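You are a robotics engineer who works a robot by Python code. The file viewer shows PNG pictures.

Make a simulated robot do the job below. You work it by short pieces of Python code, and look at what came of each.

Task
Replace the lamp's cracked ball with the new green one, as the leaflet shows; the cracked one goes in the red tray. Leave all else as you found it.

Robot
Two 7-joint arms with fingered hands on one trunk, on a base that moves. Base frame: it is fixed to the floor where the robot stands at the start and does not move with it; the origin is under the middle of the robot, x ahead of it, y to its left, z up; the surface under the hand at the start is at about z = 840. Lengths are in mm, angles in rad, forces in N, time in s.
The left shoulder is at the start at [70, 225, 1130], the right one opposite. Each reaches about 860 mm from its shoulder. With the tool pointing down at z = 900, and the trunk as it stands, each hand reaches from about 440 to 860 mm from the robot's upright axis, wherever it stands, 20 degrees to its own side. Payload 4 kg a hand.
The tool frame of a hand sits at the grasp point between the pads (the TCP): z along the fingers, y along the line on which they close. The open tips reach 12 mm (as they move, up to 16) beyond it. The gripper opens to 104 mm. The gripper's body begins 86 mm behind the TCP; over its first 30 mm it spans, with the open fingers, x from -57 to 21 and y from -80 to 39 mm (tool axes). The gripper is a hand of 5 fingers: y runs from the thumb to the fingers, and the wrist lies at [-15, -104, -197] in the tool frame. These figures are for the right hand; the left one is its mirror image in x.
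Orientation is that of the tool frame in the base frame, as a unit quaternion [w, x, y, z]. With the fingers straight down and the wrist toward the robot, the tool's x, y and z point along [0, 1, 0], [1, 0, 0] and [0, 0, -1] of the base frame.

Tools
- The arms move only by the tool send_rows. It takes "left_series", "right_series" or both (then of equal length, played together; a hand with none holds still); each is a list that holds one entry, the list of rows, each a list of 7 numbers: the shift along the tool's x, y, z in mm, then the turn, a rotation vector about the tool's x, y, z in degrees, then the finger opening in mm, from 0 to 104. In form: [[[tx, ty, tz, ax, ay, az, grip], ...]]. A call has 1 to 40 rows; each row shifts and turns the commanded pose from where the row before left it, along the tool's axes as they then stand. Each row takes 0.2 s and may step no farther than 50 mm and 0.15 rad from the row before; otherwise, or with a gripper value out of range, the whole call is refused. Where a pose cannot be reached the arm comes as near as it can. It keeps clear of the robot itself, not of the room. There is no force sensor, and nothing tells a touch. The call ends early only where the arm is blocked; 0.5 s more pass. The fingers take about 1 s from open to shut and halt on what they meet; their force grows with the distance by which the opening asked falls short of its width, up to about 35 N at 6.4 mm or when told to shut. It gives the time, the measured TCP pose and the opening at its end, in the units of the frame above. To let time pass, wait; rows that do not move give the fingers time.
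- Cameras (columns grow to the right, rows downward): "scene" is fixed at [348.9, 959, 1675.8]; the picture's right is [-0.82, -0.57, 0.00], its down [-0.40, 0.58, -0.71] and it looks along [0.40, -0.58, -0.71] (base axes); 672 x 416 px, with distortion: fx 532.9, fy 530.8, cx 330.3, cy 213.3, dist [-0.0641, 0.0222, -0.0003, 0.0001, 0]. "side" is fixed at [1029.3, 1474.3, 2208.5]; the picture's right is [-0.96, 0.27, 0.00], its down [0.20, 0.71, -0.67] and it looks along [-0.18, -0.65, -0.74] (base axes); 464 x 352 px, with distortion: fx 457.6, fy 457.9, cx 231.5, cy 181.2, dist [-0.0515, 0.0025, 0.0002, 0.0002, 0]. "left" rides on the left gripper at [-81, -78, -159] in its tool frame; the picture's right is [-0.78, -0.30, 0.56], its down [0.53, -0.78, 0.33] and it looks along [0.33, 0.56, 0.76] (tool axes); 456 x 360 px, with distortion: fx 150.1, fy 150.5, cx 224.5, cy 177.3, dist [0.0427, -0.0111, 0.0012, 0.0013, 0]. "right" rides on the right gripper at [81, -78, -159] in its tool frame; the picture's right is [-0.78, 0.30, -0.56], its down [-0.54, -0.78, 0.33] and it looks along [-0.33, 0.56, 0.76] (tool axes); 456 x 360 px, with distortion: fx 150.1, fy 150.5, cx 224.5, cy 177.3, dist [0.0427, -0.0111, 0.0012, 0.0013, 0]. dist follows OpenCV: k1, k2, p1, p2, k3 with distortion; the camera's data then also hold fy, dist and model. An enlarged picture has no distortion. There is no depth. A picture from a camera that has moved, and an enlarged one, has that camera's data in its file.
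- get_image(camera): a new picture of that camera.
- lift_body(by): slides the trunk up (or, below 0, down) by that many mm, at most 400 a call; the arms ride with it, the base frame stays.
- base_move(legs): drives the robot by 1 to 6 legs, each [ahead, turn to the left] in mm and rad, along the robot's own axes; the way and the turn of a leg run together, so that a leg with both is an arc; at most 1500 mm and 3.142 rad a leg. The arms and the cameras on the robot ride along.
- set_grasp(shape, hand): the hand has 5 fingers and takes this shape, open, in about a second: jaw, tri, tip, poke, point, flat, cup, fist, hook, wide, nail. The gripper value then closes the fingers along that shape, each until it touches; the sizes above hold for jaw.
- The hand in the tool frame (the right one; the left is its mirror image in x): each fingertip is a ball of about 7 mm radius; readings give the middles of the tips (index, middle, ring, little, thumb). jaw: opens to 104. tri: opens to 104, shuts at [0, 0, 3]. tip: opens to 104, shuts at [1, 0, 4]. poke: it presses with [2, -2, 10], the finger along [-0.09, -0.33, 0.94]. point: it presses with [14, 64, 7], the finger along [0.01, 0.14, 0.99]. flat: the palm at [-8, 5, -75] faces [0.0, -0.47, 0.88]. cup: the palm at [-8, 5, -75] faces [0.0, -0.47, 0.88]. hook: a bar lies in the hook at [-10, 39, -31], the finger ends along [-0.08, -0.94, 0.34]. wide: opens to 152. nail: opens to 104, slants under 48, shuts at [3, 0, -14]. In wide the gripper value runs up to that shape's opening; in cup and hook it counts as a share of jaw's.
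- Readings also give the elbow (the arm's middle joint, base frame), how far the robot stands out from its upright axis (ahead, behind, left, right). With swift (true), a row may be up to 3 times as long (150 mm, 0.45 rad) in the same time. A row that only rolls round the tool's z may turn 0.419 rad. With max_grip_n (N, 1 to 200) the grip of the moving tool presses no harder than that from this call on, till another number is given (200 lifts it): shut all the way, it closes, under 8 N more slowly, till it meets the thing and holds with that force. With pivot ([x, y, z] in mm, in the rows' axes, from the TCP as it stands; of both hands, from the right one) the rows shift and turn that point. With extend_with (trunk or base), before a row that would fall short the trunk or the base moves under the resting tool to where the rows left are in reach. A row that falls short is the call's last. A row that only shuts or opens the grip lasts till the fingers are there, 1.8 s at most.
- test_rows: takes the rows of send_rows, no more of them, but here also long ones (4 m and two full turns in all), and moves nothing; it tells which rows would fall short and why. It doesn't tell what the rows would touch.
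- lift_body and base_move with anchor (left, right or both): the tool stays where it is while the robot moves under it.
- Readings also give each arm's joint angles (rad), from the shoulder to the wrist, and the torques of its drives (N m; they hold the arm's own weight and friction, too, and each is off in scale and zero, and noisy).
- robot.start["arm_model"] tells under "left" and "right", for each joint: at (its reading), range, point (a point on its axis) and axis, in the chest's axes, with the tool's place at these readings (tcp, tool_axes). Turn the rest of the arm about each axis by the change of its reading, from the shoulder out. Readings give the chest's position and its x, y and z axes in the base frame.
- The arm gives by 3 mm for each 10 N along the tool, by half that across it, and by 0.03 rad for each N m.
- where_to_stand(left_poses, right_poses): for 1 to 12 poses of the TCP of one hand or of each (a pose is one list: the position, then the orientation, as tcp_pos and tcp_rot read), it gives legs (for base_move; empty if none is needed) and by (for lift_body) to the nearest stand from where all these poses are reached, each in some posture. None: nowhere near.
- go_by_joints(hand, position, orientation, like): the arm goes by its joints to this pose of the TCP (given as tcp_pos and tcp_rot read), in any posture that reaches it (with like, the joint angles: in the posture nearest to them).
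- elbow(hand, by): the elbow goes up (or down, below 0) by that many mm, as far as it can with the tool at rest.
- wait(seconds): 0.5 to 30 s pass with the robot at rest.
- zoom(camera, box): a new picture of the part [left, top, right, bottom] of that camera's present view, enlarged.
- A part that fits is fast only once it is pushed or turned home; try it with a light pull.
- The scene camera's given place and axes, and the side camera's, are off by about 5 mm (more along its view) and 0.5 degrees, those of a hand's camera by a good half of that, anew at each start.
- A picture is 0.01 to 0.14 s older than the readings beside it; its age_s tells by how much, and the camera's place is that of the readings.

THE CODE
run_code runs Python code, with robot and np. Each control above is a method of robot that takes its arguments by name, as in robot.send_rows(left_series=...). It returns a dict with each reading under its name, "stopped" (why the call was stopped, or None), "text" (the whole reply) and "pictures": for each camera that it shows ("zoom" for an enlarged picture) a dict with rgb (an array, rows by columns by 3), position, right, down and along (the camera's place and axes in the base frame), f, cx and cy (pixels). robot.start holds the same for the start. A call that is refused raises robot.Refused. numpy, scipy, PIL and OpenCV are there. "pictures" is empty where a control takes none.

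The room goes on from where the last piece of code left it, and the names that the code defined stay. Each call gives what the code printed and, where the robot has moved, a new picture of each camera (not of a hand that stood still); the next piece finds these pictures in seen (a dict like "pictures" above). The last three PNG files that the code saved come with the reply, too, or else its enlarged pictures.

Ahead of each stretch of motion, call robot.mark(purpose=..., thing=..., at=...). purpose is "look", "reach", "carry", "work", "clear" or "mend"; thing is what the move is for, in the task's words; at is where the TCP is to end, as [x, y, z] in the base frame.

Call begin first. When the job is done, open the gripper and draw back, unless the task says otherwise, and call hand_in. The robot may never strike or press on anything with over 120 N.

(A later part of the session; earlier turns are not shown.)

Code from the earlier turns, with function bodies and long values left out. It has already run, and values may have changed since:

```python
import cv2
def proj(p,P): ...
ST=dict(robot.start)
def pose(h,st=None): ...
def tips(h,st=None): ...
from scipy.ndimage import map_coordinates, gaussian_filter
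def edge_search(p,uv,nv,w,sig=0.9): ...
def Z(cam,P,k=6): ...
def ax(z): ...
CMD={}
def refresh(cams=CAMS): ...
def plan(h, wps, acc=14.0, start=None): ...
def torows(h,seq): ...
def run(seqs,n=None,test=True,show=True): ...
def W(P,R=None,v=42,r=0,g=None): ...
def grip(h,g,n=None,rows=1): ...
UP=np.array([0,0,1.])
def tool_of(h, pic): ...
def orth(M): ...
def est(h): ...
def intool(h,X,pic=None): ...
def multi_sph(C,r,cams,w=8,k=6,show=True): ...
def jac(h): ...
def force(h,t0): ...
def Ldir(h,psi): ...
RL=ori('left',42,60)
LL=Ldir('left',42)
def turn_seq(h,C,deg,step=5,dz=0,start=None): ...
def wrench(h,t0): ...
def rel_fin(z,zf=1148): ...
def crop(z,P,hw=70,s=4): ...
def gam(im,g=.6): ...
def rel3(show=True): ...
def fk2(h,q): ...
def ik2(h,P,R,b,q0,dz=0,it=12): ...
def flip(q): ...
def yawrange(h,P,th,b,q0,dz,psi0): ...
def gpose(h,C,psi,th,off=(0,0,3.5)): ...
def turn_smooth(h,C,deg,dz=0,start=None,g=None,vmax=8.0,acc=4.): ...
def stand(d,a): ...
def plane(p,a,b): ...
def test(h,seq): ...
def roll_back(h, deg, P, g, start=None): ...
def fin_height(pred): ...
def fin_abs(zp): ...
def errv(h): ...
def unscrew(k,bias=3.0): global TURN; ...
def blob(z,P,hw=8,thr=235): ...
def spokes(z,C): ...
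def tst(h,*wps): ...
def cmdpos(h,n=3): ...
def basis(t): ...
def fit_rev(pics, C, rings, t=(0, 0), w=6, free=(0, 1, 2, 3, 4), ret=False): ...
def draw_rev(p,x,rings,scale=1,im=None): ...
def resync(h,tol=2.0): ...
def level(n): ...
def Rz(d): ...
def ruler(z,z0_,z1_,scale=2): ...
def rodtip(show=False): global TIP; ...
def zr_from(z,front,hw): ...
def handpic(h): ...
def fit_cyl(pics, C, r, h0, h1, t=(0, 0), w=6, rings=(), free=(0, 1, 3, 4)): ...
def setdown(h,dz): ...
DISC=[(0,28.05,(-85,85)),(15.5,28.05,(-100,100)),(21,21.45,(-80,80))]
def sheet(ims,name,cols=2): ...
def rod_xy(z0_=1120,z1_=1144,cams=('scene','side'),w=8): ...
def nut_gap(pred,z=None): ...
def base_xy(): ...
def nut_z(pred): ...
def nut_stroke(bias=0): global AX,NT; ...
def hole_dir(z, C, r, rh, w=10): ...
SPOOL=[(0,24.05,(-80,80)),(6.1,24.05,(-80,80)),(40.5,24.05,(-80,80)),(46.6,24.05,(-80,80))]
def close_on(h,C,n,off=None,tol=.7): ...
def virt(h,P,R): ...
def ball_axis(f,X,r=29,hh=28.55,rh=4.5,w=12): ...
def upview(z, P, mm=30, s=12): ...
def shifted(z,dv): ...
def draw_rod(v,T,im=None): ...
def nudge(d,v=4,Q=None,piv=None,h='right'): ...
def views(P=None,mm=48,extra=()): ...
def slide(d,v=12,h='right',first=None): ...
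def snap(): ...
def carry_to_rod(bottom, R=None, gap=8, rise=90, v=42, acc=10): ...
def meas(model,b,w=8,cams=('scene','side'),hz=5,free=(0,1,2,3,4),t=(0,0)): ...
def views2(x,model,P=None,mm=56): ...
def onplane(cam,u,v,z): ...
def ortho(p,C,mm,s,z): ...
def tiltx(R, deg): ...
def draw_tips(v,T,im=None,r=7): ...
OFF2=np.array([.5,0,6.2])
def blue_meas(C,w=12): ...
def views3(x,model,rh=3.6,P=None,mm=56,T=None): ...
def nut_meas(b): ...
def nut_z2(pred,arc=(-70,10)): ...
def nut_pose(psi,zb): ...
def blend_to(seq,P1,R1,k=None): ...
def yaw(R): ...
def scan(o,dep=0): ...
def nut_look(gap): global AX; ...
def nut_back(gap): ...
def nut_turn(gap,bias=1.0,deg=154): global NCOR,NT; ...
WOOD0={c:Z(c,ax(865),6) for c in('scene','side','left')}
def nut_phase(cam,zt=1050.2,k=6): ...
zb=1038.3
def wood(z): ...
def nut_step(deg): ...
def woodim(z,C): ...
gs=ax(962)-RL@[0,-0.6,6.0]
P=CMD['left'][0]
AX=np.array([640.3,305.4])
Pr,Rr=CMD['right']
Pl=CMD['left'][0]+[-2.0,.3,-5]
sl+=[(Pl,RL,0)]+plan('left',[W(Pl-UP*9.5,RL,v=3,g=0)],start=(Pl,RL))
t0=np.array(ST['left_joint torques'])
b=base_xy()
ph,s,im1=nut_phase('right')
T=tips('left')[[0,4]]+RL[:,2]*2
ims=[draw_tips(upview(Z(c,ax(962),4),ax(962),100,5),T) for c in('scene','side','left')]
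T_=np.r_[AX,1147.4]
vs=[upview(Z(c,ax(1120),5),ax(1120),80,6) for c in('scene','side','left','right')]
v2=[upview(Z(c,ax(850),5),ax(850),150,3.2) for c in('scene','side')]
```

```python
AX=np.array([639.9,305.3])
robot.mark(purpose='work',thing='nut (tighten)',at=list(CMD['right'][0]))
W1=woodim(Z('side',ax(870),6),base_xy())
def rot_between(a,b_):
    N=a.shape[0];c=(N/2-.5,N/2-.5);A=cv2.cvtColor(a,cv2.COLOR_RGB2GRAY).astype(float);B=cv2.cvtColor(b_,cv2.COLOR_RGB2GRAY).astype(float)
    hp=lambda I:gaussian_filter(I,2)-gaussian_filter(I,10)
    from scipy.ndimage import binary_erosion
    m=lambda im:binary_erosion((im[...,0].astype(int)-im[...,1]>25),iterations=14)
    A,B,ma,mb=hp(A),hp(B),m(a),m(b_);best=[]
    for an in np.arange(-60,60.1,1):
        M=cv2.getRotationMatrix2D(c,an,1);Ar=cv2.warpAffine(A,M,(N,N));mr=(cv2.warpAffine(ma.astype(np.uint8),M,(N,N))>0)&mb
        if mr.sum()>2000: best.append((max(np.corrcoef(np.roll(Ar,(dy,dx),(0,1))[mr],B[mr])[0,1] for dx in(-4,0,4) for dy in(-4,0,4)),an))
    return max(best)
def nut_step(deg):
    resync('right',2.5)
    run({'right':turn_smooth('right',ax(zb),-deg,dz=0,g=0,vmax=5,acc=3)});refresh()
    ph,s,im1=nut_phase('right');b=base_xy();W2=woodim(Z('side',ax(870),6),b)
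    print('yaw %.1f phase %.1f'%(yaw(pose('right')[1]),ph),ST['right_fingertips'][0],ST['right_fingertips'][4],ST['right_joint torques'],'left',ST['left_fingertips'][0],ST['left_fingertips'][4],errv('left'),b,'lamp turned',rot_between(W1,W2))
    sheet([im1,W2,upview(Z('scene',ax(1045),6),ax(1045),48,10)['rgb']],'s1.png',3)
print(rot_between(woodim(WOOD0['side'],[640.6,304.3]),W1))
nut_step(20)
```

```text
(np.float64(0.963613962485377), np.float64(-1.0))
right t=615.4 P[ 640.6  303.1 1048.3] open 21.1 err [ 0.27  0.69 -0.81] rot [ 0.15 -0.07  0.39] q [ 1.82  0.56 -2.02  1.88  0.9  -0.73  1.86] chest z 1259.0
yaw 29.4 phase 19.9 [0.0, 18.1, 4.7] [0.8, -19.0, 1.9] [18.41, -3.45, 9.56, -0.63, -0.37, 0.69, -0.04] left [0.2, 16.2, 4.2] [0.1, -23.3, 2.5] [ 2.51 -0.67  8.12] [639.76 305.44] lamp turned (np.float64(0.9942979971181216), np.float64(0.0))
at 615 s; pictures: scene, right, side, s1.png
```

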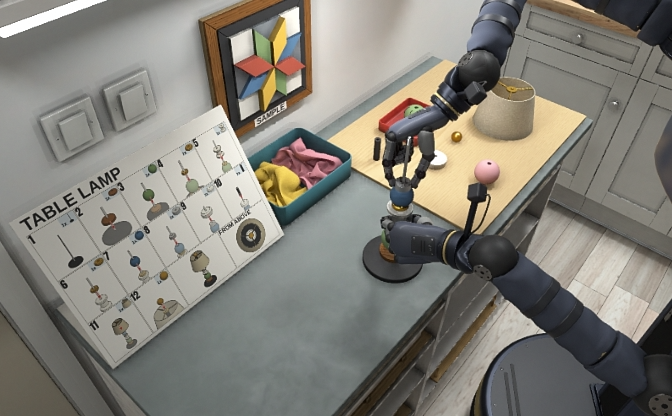

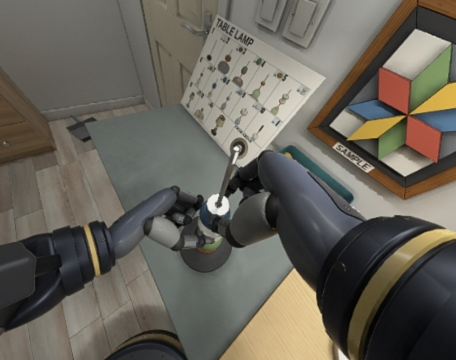

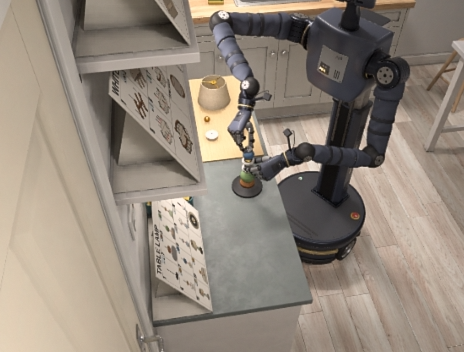

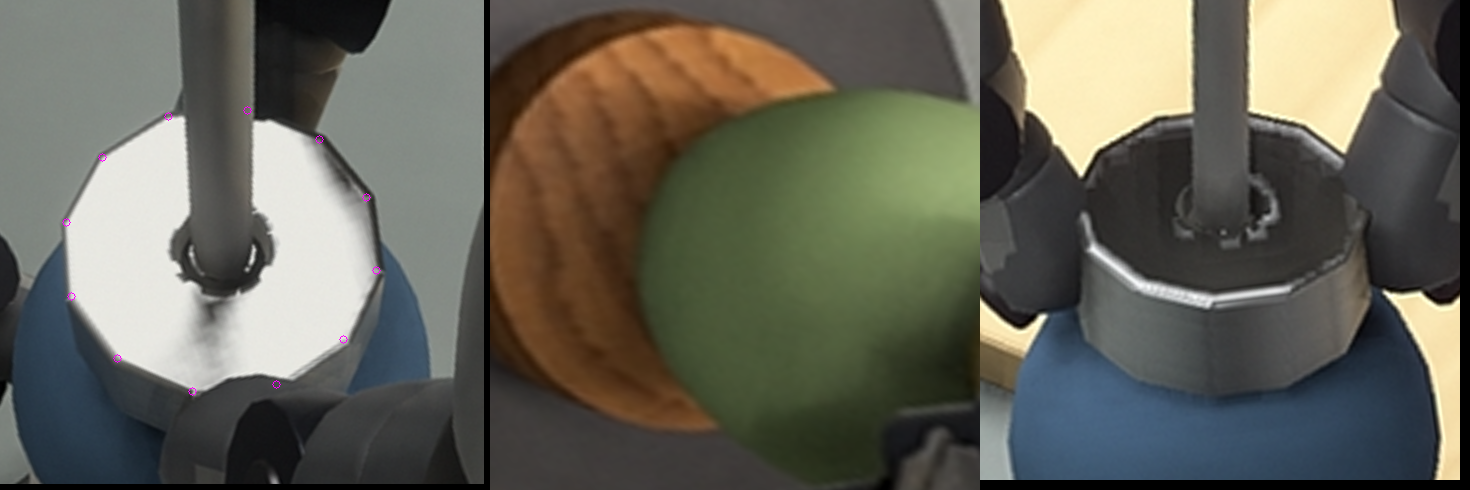

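```python
nut_step(25);print(nut_z2(-.4,arc=(-60,-10))[0])
```

```text
right t=617.0 P[ 638.7  301.5 1048.8] open 21.1 err [-0.37 -0.99 -0.31] rot [-0.2  -0.22  0.51] q [ 1.8   0.43 -1.97  1.93  0.81 -1.17  2.34] chest z 1261.4
yaw 4.5 phase 25.4 [0.0, 18.1, 4.7] [0.8, -19.0, 1.9] [19.24, -2.4, 9.78, -1.14, -0.75, 0.28, -0.02] left [0.2, 16.2, 4.2] [0.1, -23.3, 2.5] [ 2.56 -0.48  8.32] [639.74 305.44] lamp turned (np.float64(0.9935971359410409), np.float64(0.0))
0.24377272666945515
at 617 s; pictures: scene, right, side, s1.png
```

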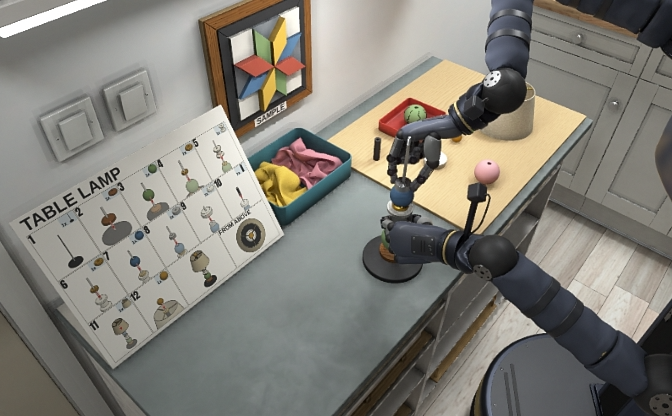

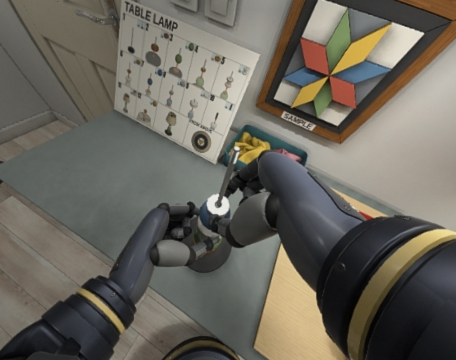

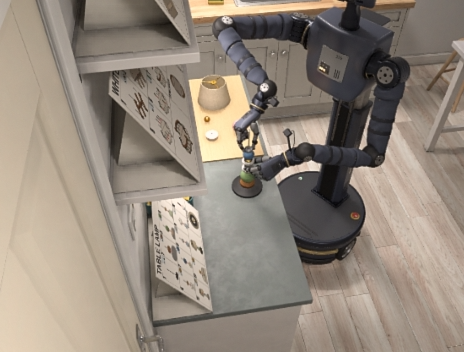

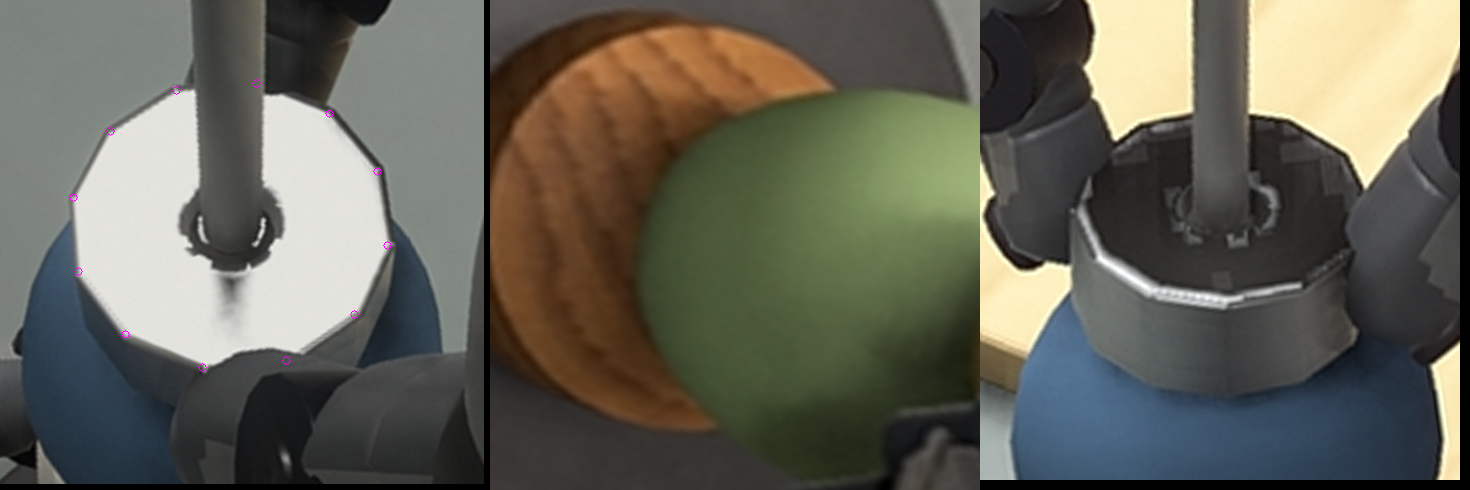

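```python
print(test('right',turn_smooth('right',ax(zb),-28,dz=0,g=0,vmax=5,acc=3)))
nut_step(28)
```

```text
every row is in reach
right t=618.8 P[ 637.5  301.2 1048.7] open 21.3 err [-0.35 -2.01 -0.41] rot [ 0.08 -0.07  0.54] q [ 1.76  0.23 -1.91  1.81  0.96 -1.58  2.71] chest z 1257.5
yaw -23.5 phase 29.6 [1.2, 18.4, 4.5] [0.8, -19.0, 1.9] [19.91, -0.78, 8.56, -1.56, -1.18, -0.36, 0.01] left [0.2, 16.2, 4.2] [-0.2, -22.3, 3.7] [2.17 0.04 7.93] [639.74 305.44] lamp turned (np.float64(0.9923447342225865), np.float64(0.0))
at 619 s; pictures: scene, right, side, s1.png
```

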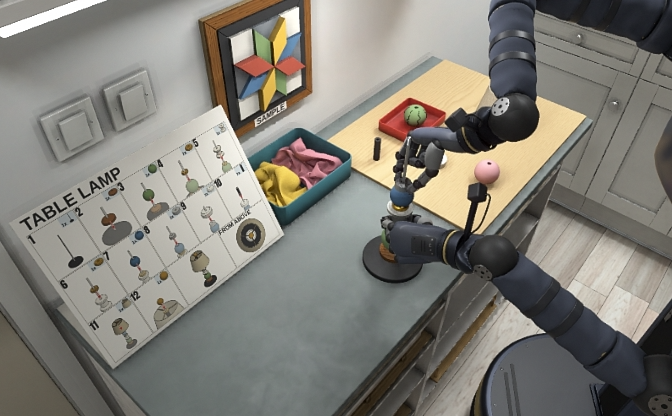

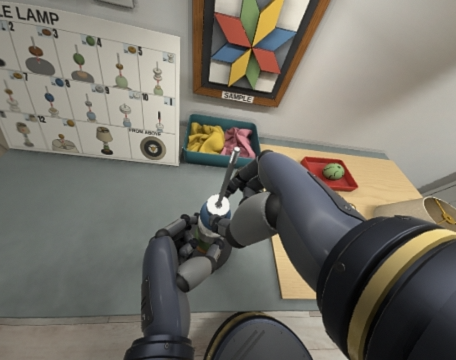

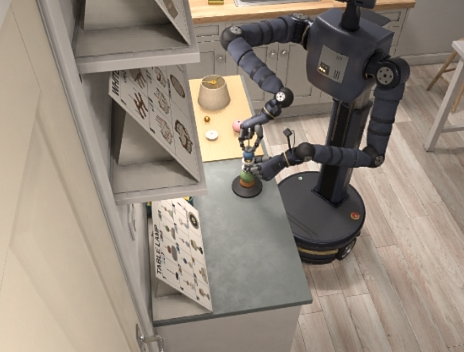

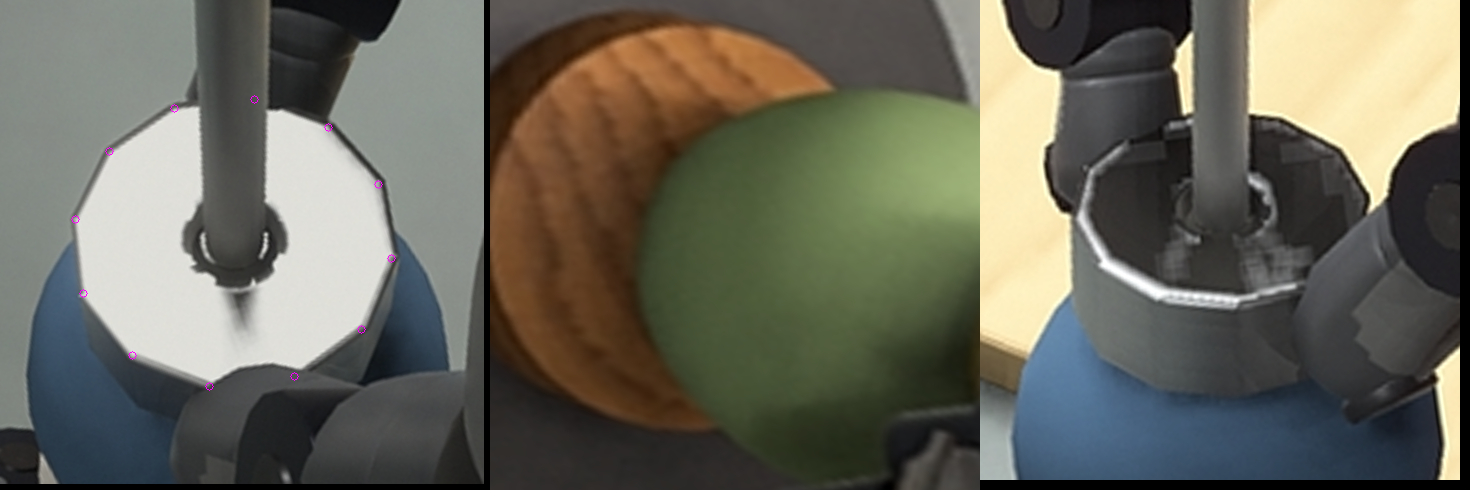

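```python
resync('right');P0,R0_=CMD['right'];P,R=nut_pose(74.6,zb)
back=turn_smooth('right',ax(zb),yaw(R)-yaw(R0_),g=46,vmax=8.3,acc=4.2)
run({'right':[(P0,R0_,46)]+blend_to(back,P+[-1,0,.5],R)},show=False,n=22)
refresh();b=base_xy();AX=b+[.05,-.3]
print('gap',nut_z(-.4)[0],b)
ph0,s,im=nut_phase('right');print('phase',ph0,s,errv('left'))
d=ax(zb+5.5)-(est('right')+R@OFF2);print(d);d=d*(np.linalg.norm(d)>1.3);P=CMD['right'][0]+d
run({'right':([(P,R,46)] if d.any() else [])+[(P,R,0)]});refresh()
ph0,s,im=nut_phase('right');print('phase',ph0,ST['right_fingertips'][0],ST['right_fingertips'][4],ST['right_joint torques'])
nut_step(24)
```

```text
gap 0.2347365845441587 [639.73 305.44]
phase 1.8484449082967296 59.72420325724185 [2.03 0.21 7.85]
[ 1.06  0.37 -1.72]
right t=625.9 P[ 641.   304.5 1046.7] open 18.4 err [-1.98 -0.19 -1.24] rot [-0.12  0.1   0.34] q [ 1.59  0.56 -1.74  1.44  2.09 -0.73 -0.02] chest z 1257.7
phase 1.7222697768271722 [0.5, 17.2, 3.9] [0.3, -19.2, 3.1] [22.14, -1.09, 10.6, -0.97, 0.52, 0.83, -0.08]
right t=627.7 P[ 640.7  303.8 1048.7] open 18.4 err [-1.82  0.37  0.76] rot [0.11 0.08 0.8 ] q [ 1.89  0.55 -2.14  1.71  1.55 -0.37  0.99] chest z 1259.1
yaw 51.4 phase 16.7 [1.3, 17.9, 4.0] [-1.7, -18.9, 3.3] [20.4, -1.04, 8.9, -3.65, -0.14, 0.56, -0.12] left [0.2, 16.2, 4.2] [-0.2, -22.3, 3.7] [ 2.14 -0.79  7.93] [639.7  305.54] lamp turned (np.float64(0.9883344411292833), np.float64(0.0))
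at 628 s; pictures: scene, right, side, s1.png
```

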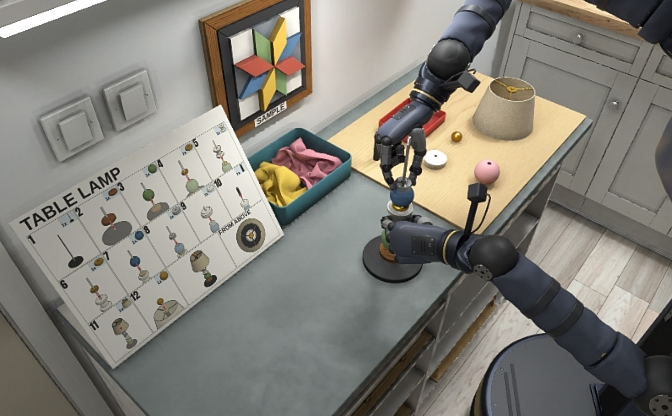

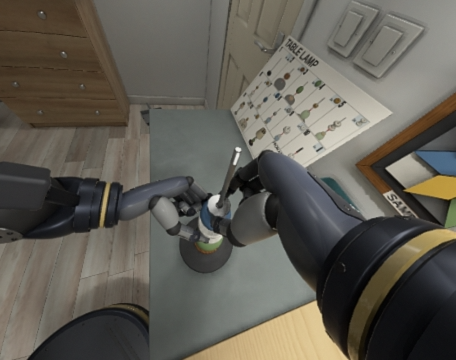

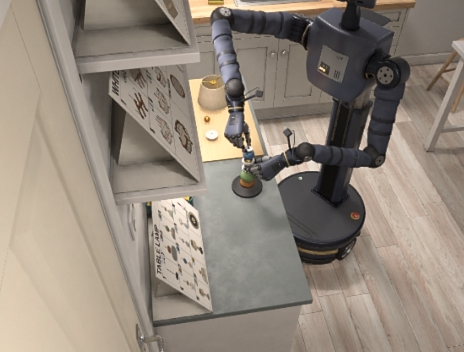

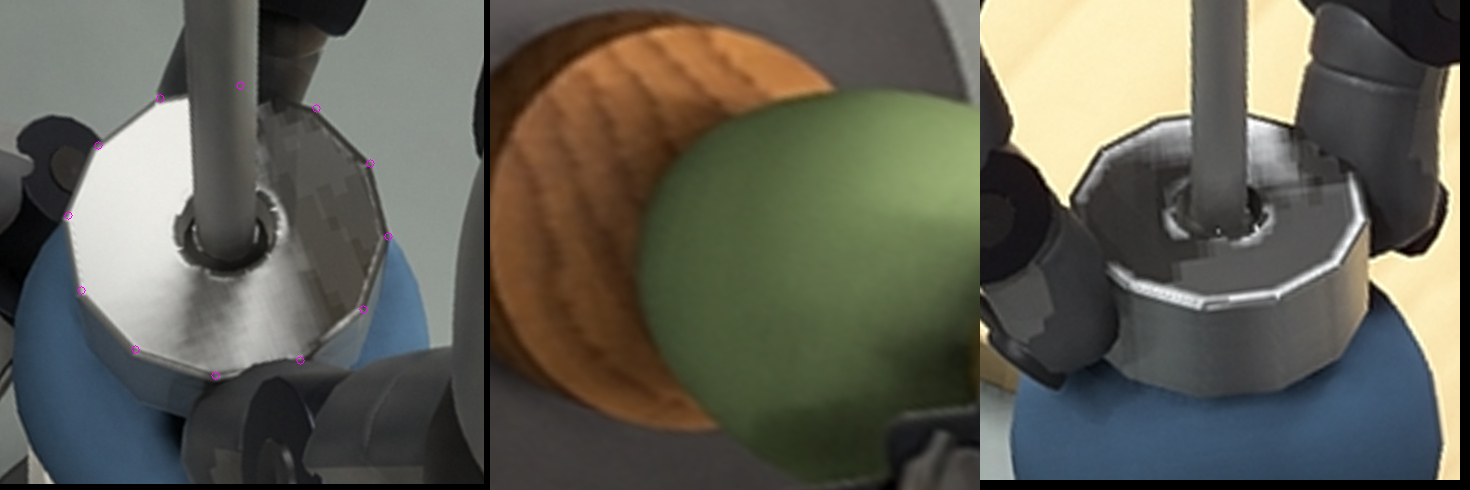

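```python
b=base_xy()
def outline(z,b,zz=837.6,r=62.4,arc=(-100,60)):
    a0=np.degrees(np.arctan2(*(z['position'][:2]-b)[::-1]));an=np.radians(a0+np.arange(*arc,.5))
    f=lambda rr:proj(z,np.c_[b[0]+rr*np.cos(an),b[1]+rr*np.sin(an),np.full(len(an),zz)])
    uv=f(r);d=f(r+1)-uv;tg=np.gradient(uv,axis=0);nv=np.c_[tg[:,1],-tg[:,0]];nv/=np.linalg.norm(nv,axis=1)[:,None]
    e=edge_search(z,uv,nv,4);dr=((e[:,:2]-uv)*nv).sum(1)/(d*nv).sum(1);dr=np.clip(dr-gaussian_filter(dr,16),-.4,.4)*(e[:,2]>6)
    return an,dr
Bnow=Z('scene',ax(850),6)
for nm,z,bb in (('before',WOOD0['scene'],np.array([640.6,304.3])),('now',Bnow,b),('side before',WOOD0['side'],np.array([640.6,304.3])),('side now',Z('side',ax(850),6),b)):
    an,dr=outline(z,bb);c={n:(dr*np.exp(1j*n*an)).mean() for n in range(12,70)};n=max(c,key=lambda k:abs(c[k]))
    print(nm,n,abs(c[n]),[(k,round(abs(c[k]),3),round(np.degrees(np.angle(c[k]))/k%(360/k),1)) for k in (24,32,36,40,48)])
def enh(im):
    g=im.astype(float).mean(2);h=gaussian_filter(g,1.5)-gaussian_filter(g,14);return np.repeat(np.clip(128+h*30,0,255).astype(np.uint8)[...,None],3,2)
o1=ortho(WOOD0['scene'],np.r_[640.6,304.3,0],140,4,850.);o2=ortho(Bnow,np.r_[b,0],140,4,850.)
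sheet([o1,o2,enh(o1),enh(o2)],'s1.png',2)
```

```text
before 48 0.024550491445430485 [(24, np.float64(0.011), np.float64(2.0)), (32, np.float64(0.009), np.float64(5.5)), (36, np.float64(0.007), np.float64(6.5)), (40, np.float64(0.006), np.float64(7.1)), (48, np.float64(0.025), np.float64(7.3))]
now 13 0.021845445641026726 [(24, np.float64(0.006), np.float64(1.2)), (32, np.float64(0.009), np.float64(4.8)), (36, np.float64(0.008), np.float64(6.6)), (40, np.float64(0.004), np.float64(7.7)), (48, np.float64(0.019), np.float64(6.7))]
side before 13 0.022773079889117507 [(24, np.float64(0.016), np.float64(4.5)), (32, np.float64(0.002), np.float64(7.0)), (36, np.float64(0.004), np.float64(3.8)), (40, np.float64(0.012), np.float64(8.8)), (48, np.float64(0.012), np.float64(7.2))]
side now 16 0.028434009569560086 [(24, np.float64(0.009), np.float64(5.2)), (32, np.float64(0.003), np.float64(9.5)), (36, np.float64(0.003), np.float64(6.4)), (40, np.float64(0.007), np.float64(0.7)), (48, np.float64(0.019), np.float64(6.4))]
at 628 s; pictures: s1.png
```

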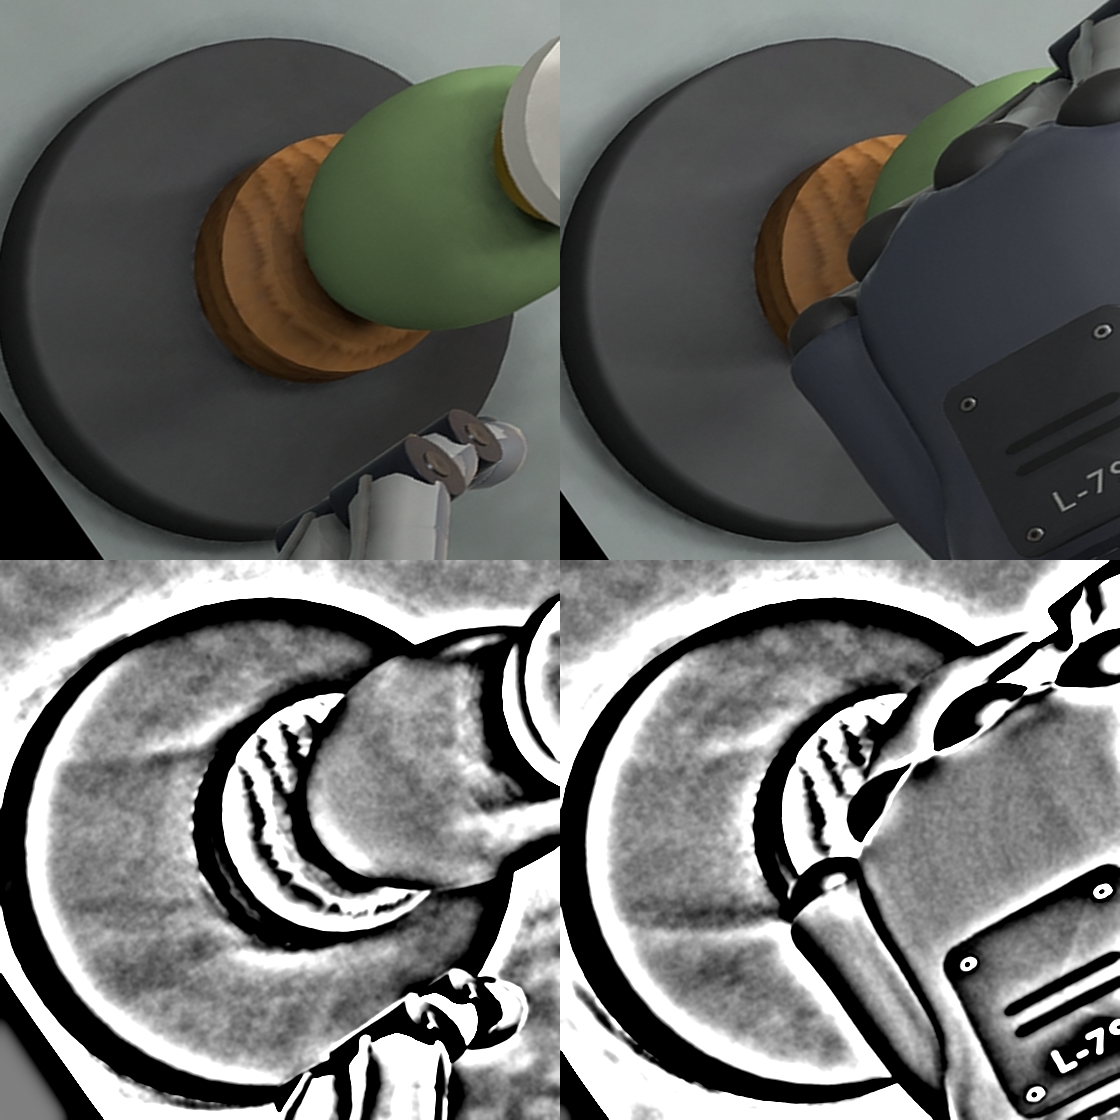

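```python
def base_phase():
    b=base_xy();o=[]
    for c in('scene','side'):
        an,dr=outline(Z(c,ax(850),6),b);o.append((dr*np.exp(48j*an)).mean())
    return [round(np.degrees(np.angle(c))/48%7.5,1) for c in o]
nut_step(24);print(base_phase())
```

```text
right t=629.3 P[ 640.4  301.6 1049.3] open 18.4 err [-1.19 -0.86  1.36] rot [-0.03  0.04  1.04] q [ 1.8   0.56 -1.99  1.88  0.89 -0.78  1.88] chest z 1260.3
yaw 27.6 phase 26.1 [1.7, 16.7, 3.8] [-0.9, -18.6, 3.3] [21.3, -0.54, 10.18, -3.68, -1.09, 0.0, 0.04] left [0.2, 16.2, 4.2] [-0.2, -22.3, 3.7] [ 2.37 -1.    8.81] [639.7  305.54] lamp turned (np.float64(0.9883544804986203), np.float64(0.0))
[np.float64(6.7), np.float64(6.2)]
at 629 s; pictures: scene, right, side, s1.png
```

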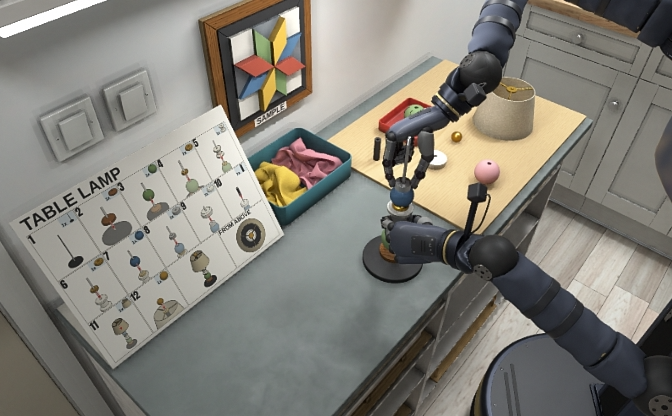

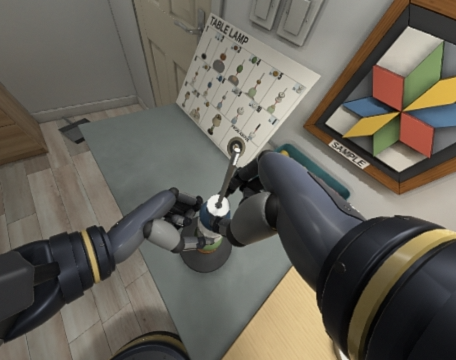

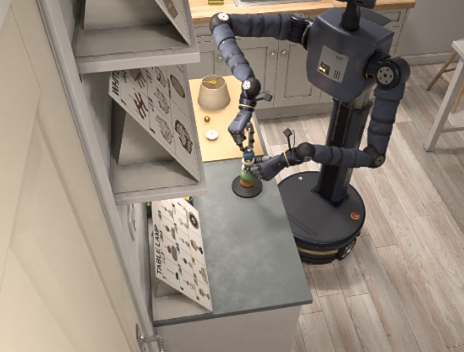

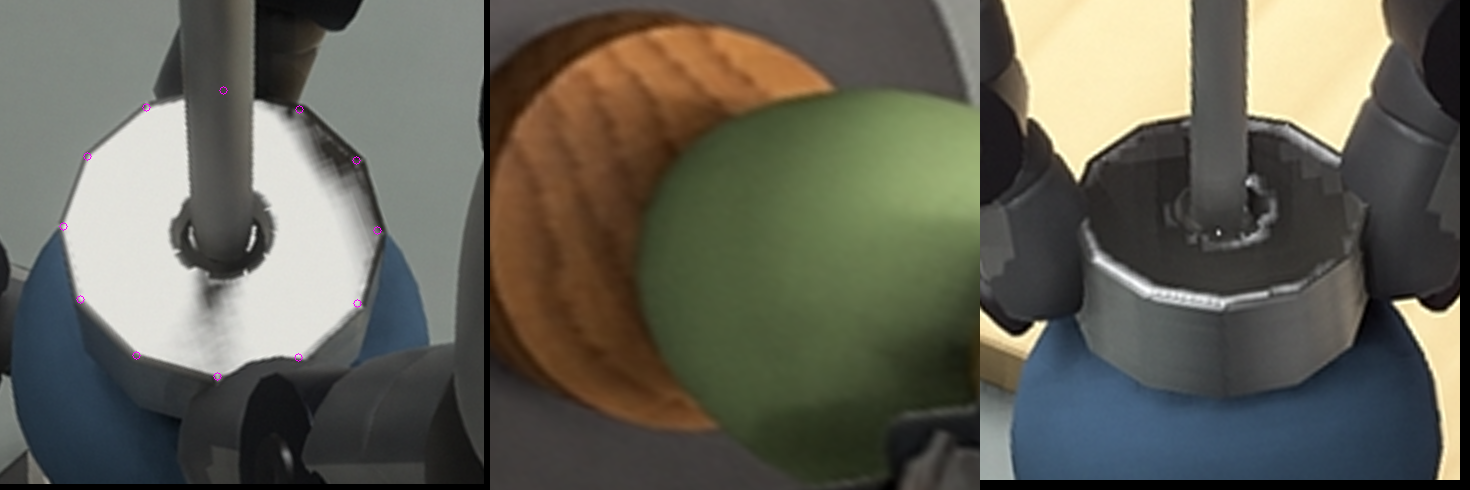

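```python
nut_step(24);print(base_phase())
```

```text
right t=630.8 P[ 639.3  301.8 1048.8] open 18.0 err [-1.04 -0.16  0.86] rot [-0.06  0.19  0.92] q [ 1.77  0.43 -1.94  1.92  0.81 -1.2   2.33] chest z 1262.0
yaw 3.5 phase 5.6 [1.7, 16.7, 3.8] [-0.9, -18.6, 3.3] [21.48, -0.8, 10.71, -3.06, -1.66, -0.56, 0.24] left [0.2, 16.2, 4.2] [-0.2, -22.3, 3.7] [ 1.56 -0.63  8.44] [639.7  305.53] lamp turned (np.float64(0.9872251359848614), np.float64(0.0))
[np.float64(6.6), np.float64(6.3)]
at 631 s; pictures: scene, right, side, s1.png
```

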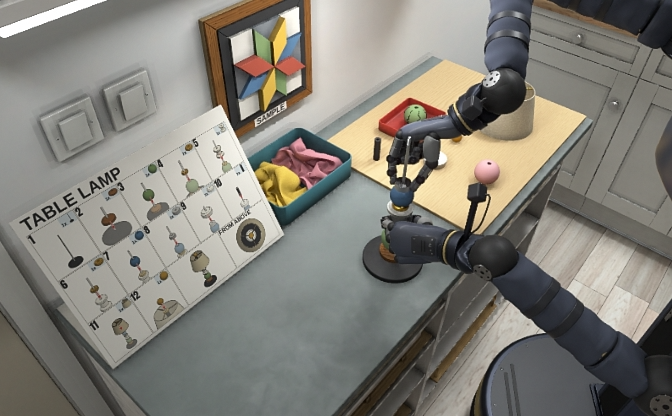

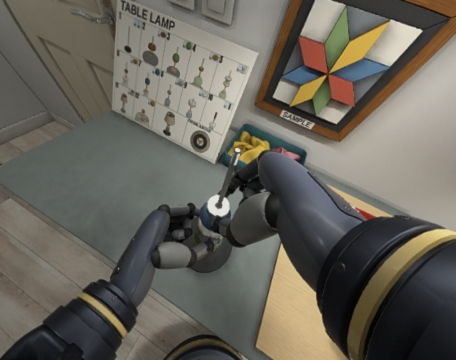

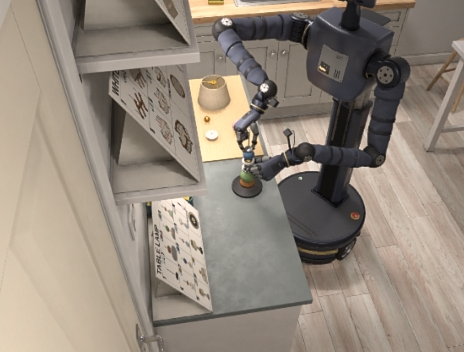

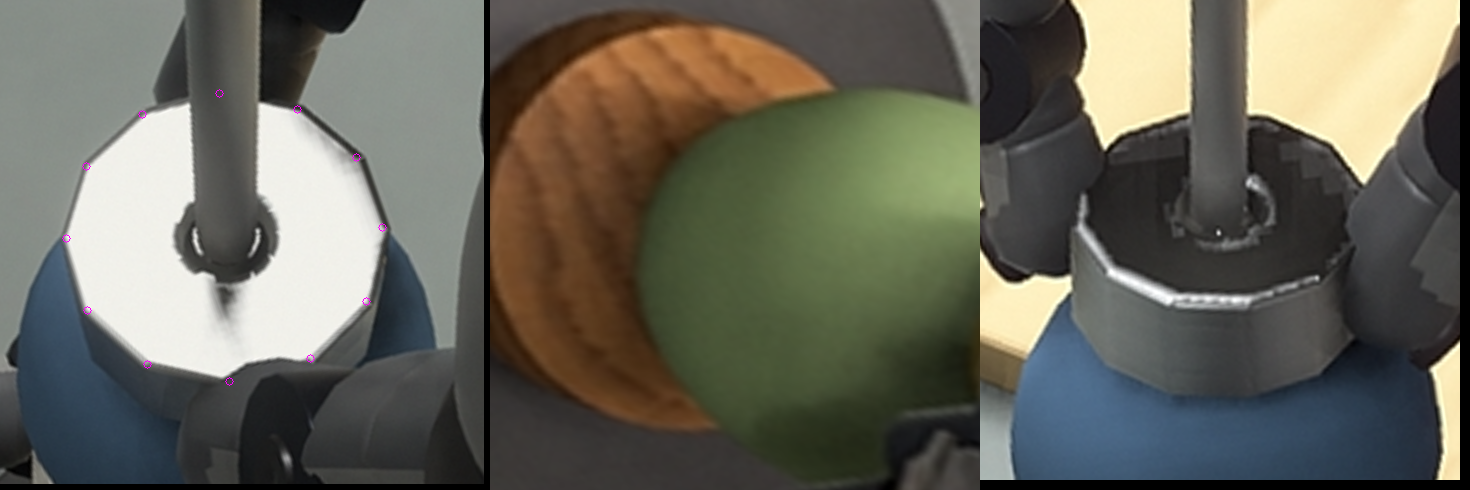

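```python
nut_step(24);print(base_phase())
```

```text
right t=632.5 P[ 639.6  302.5 1059.3] open 12.5 err [ 0.6   0.49 11.36] rot [ 0.85 -0.62  0.48] q [ 1.75  0.26 -1.88  1.83  0.92 -1.57  2.66] chest z 1261.4
yaw -21.0 phase 4.9 [2.9, 6.8, 1.1] [11.2, -5.1, -0.7] [11.21, -2.39, 3.66, 0.01, 1.49, 0.07, -0.51] left [-2.0, 21.1, 6.4] [-2.8, -22.8, 4.1] [-1.8   0.78  6.  ] [639.46 305.  ] lamp turned (np.float64(0.9787489414876483), np.float64(0.0))
[np.float64(7.1), np.float64(7.0)]
at 632 s; pictures: scene, right, left, side, s1.png
```

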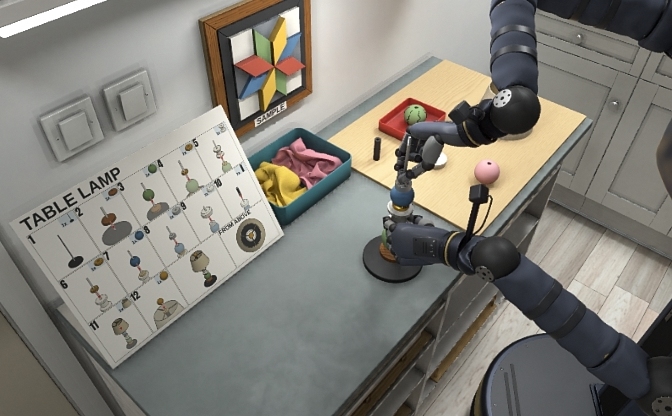

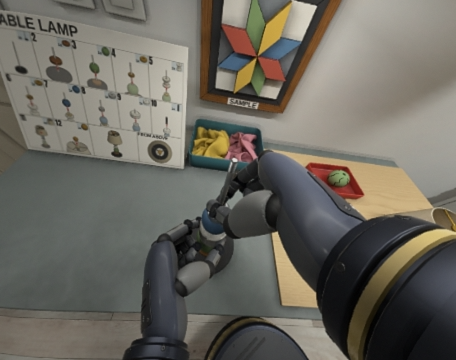

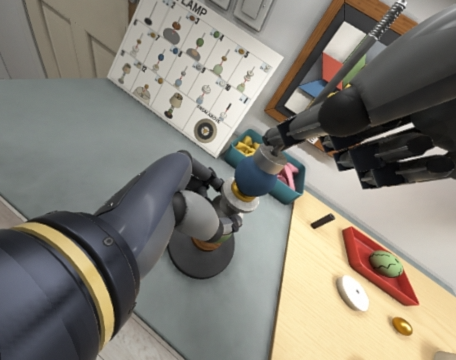

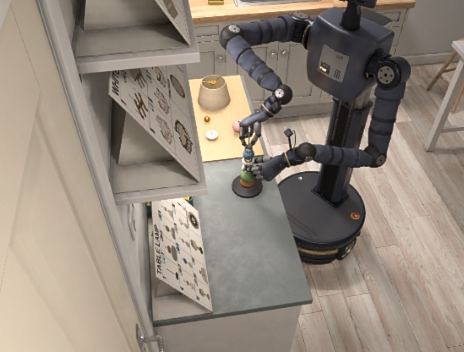

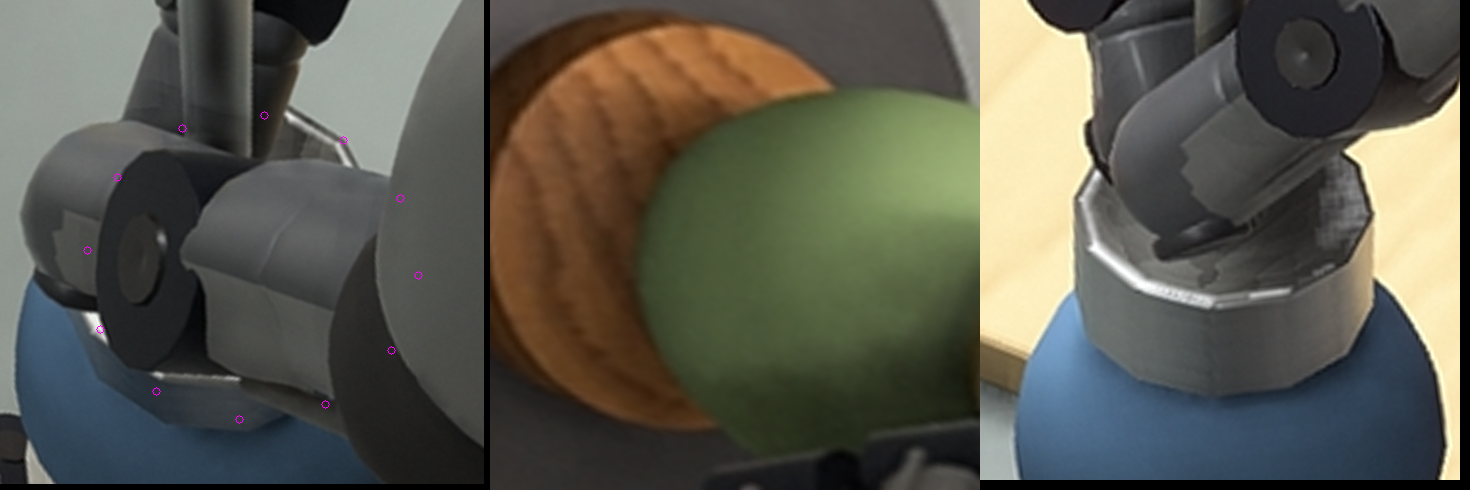

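```python
b=np.array([709,-15,847.])
zz=[Z(c,b+[0,0,10],6) for c in ('side','left')];xd=fit_rev(zz,b,DISC,w=10,free=(0,1,2));print('disc',xd[:3],fit_rev.q)
xd=fit_rev(zz[:1],b,DISC,w=10,free=(0,1));print('disc',xd[:3],fit_rev.q)
print(cmdpos('right')-CMD['right'][0],cmdpos.last,CMD['right'][0],cmdpos('left')-CMD['left'][0])
P,R=CMD['right'];Pl=CMD['left'][0]
robot.mark(purpose='clear',thing='nut',at=list(P+UP*25+Ldir('right',-21)*50))
run({'right':[(P+UP*5,R,0),(P+UP*10,R,0),(P+UP*12,R,50)]},test=False)
run({'left':[(Pl+UP*4,RL,0),(Pl+UP*9,RL,0),(Pl+UP*10,RL,70)]},test=False)
refresh();resync('right');resync('left');print(base_xy(),rod_xy(1110,1144,w=10)[:2])
sheet([upview(Z(c,ax(1030),4),ax(1030),140,4)['rgb'] for c in('scene','side','left')],'s1.png',3)
```

```text
disc [707.3  -13.37 845.8 ] 0.8421052631578947
disc [707.66 -11.62 847.  ] 1.0
[-0.78 -0.48  0.86] [[ 637.55  301.94 1048.87]
 [ 638.63  300.97 1049.51]
 [ 638.5   301.43 1049.13]
 [ 638.12  301.65 1048.2 ]
 [ 638.32  301.67 1048.26]] [ 639.    302.01 1047.94] [ 0.04  0.38 -0.86]
right t=634.3 P[ 639.   301.9 1060.7] open 47.1 err [-0.   -0.11  0.76] rot [0.06 0.19 0.86] q [ 1.75  0.26 -1.87  1.83  0.93 -1.57  2.64] chest z 1262.0
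left t=636.6 P[635.7 308.4 966. ] open 69.1 err [-1.12 -0.33  2.13] rot [-0.38 -0.04 -0.04] q [ 0.27  0.24 -0.47  1.83  0.45 -0.79  1.15] chest z 1261.5
[651.36 299.06] (array([640.21, 309.43]), np.float64(0.5735294117647058))
at 637 s; pictures: scene, right, left, side, s1.png
```

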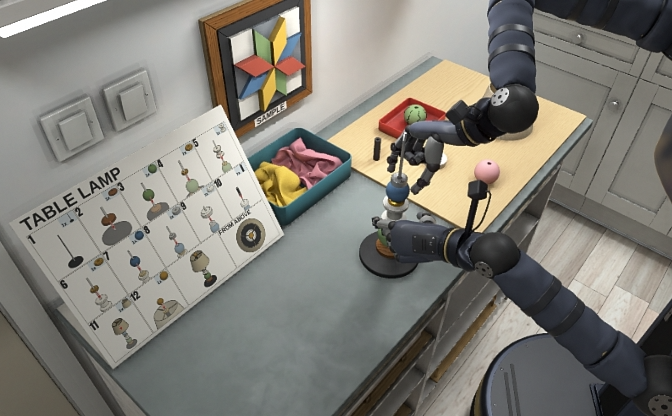

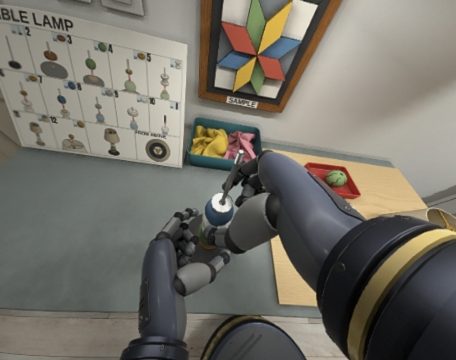

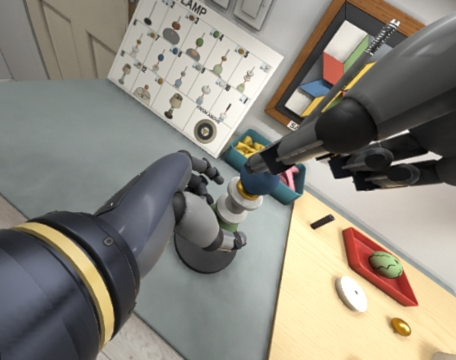

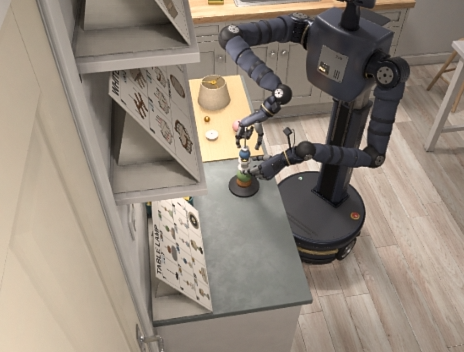

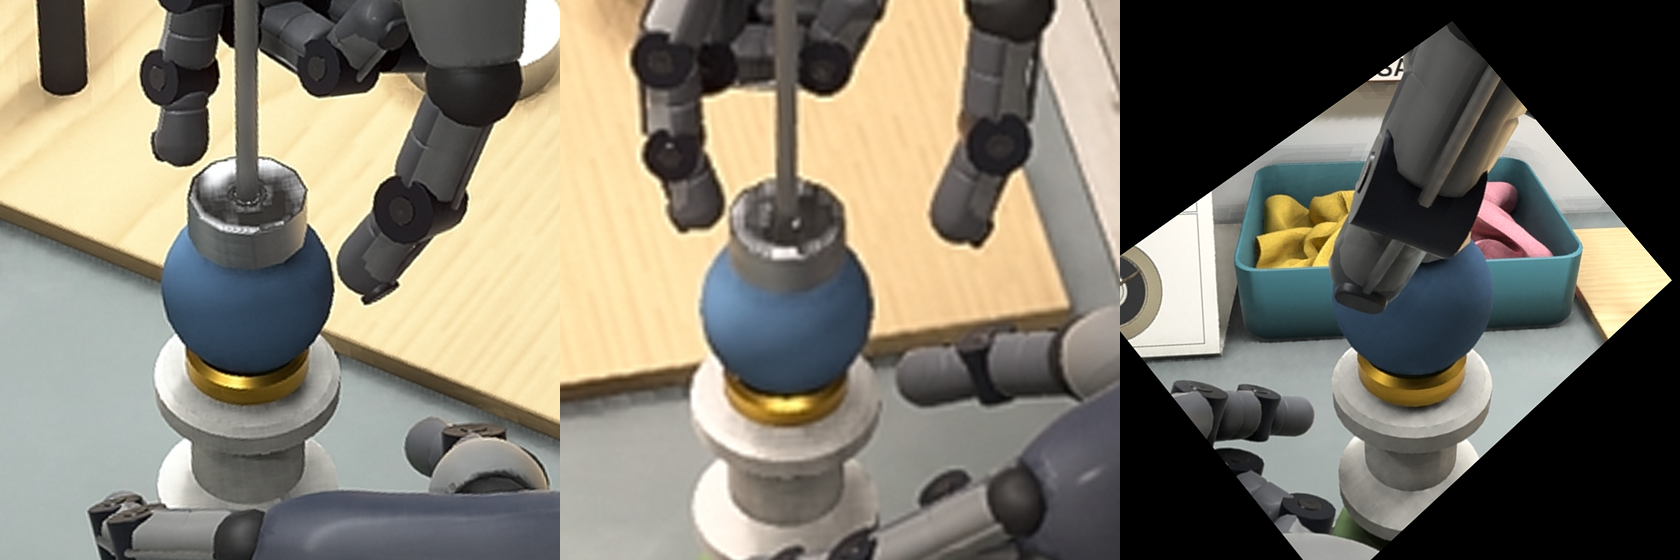

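```python
AX=np.array([652.,301.])
for i in range(3):
    b=base_xy();AX=b+[.05,-.35];print(b)
print(rod_xy(1110,1144,w=12)[:2],rod_xy(1060,1100,w=12)[:2])
print('lamp turned',rot_between(W1,woodim(Z('side',ax(870),6),b)))
print('right tips',tips('right')-np.r_[AX,0]);print('left tips',tips('left')-np.r_[AX,0])
TIP=np.r_[AX,1147.4]
vs=[upview(Z(c,ax(1120),5),ax(1120),80,6) for c in('scene','side','right')]
v2=[upview(Z(c,ax(850),5),ax(860),150,3.2) for c in('scene','side','left')]
sheet([draw_rod(v,TIP) for v in vs]+[draw_rev(v,np.r_[b,837.6,0,0],[(0,62.4,(-100,100))]) for v in v2],'s1.png',3)
```

```text
[651.36 299.06]
[651.49 298.96]
[651.33 299.09]
(array([651.48, 298.63]), np.float64(0.63)) (array([651.37, 298.83]), np.float64(0.7878787878787878))
lamp turned (np.float64(0.9602992194560083), np.float64(-4.0))
right tips [[  19.52   -7.24 1056.8 ]
 [ -26.12  -20.97 1099.47]
 [ -34.83  -37.75 1098.04]
 [ -40.92  -48.67 1099.19]
 [ -41.33   15.98 1056.63]]
left tips [[ 17.42  35.51 964.06]
 [-49.46  41.05 982.77]
 [-61.17  49.98 971.34]
 [-70.44  57.55 965.55]
 [-46.06 -21.17 964.91]]
at 637 s; pictures: s1.png
```

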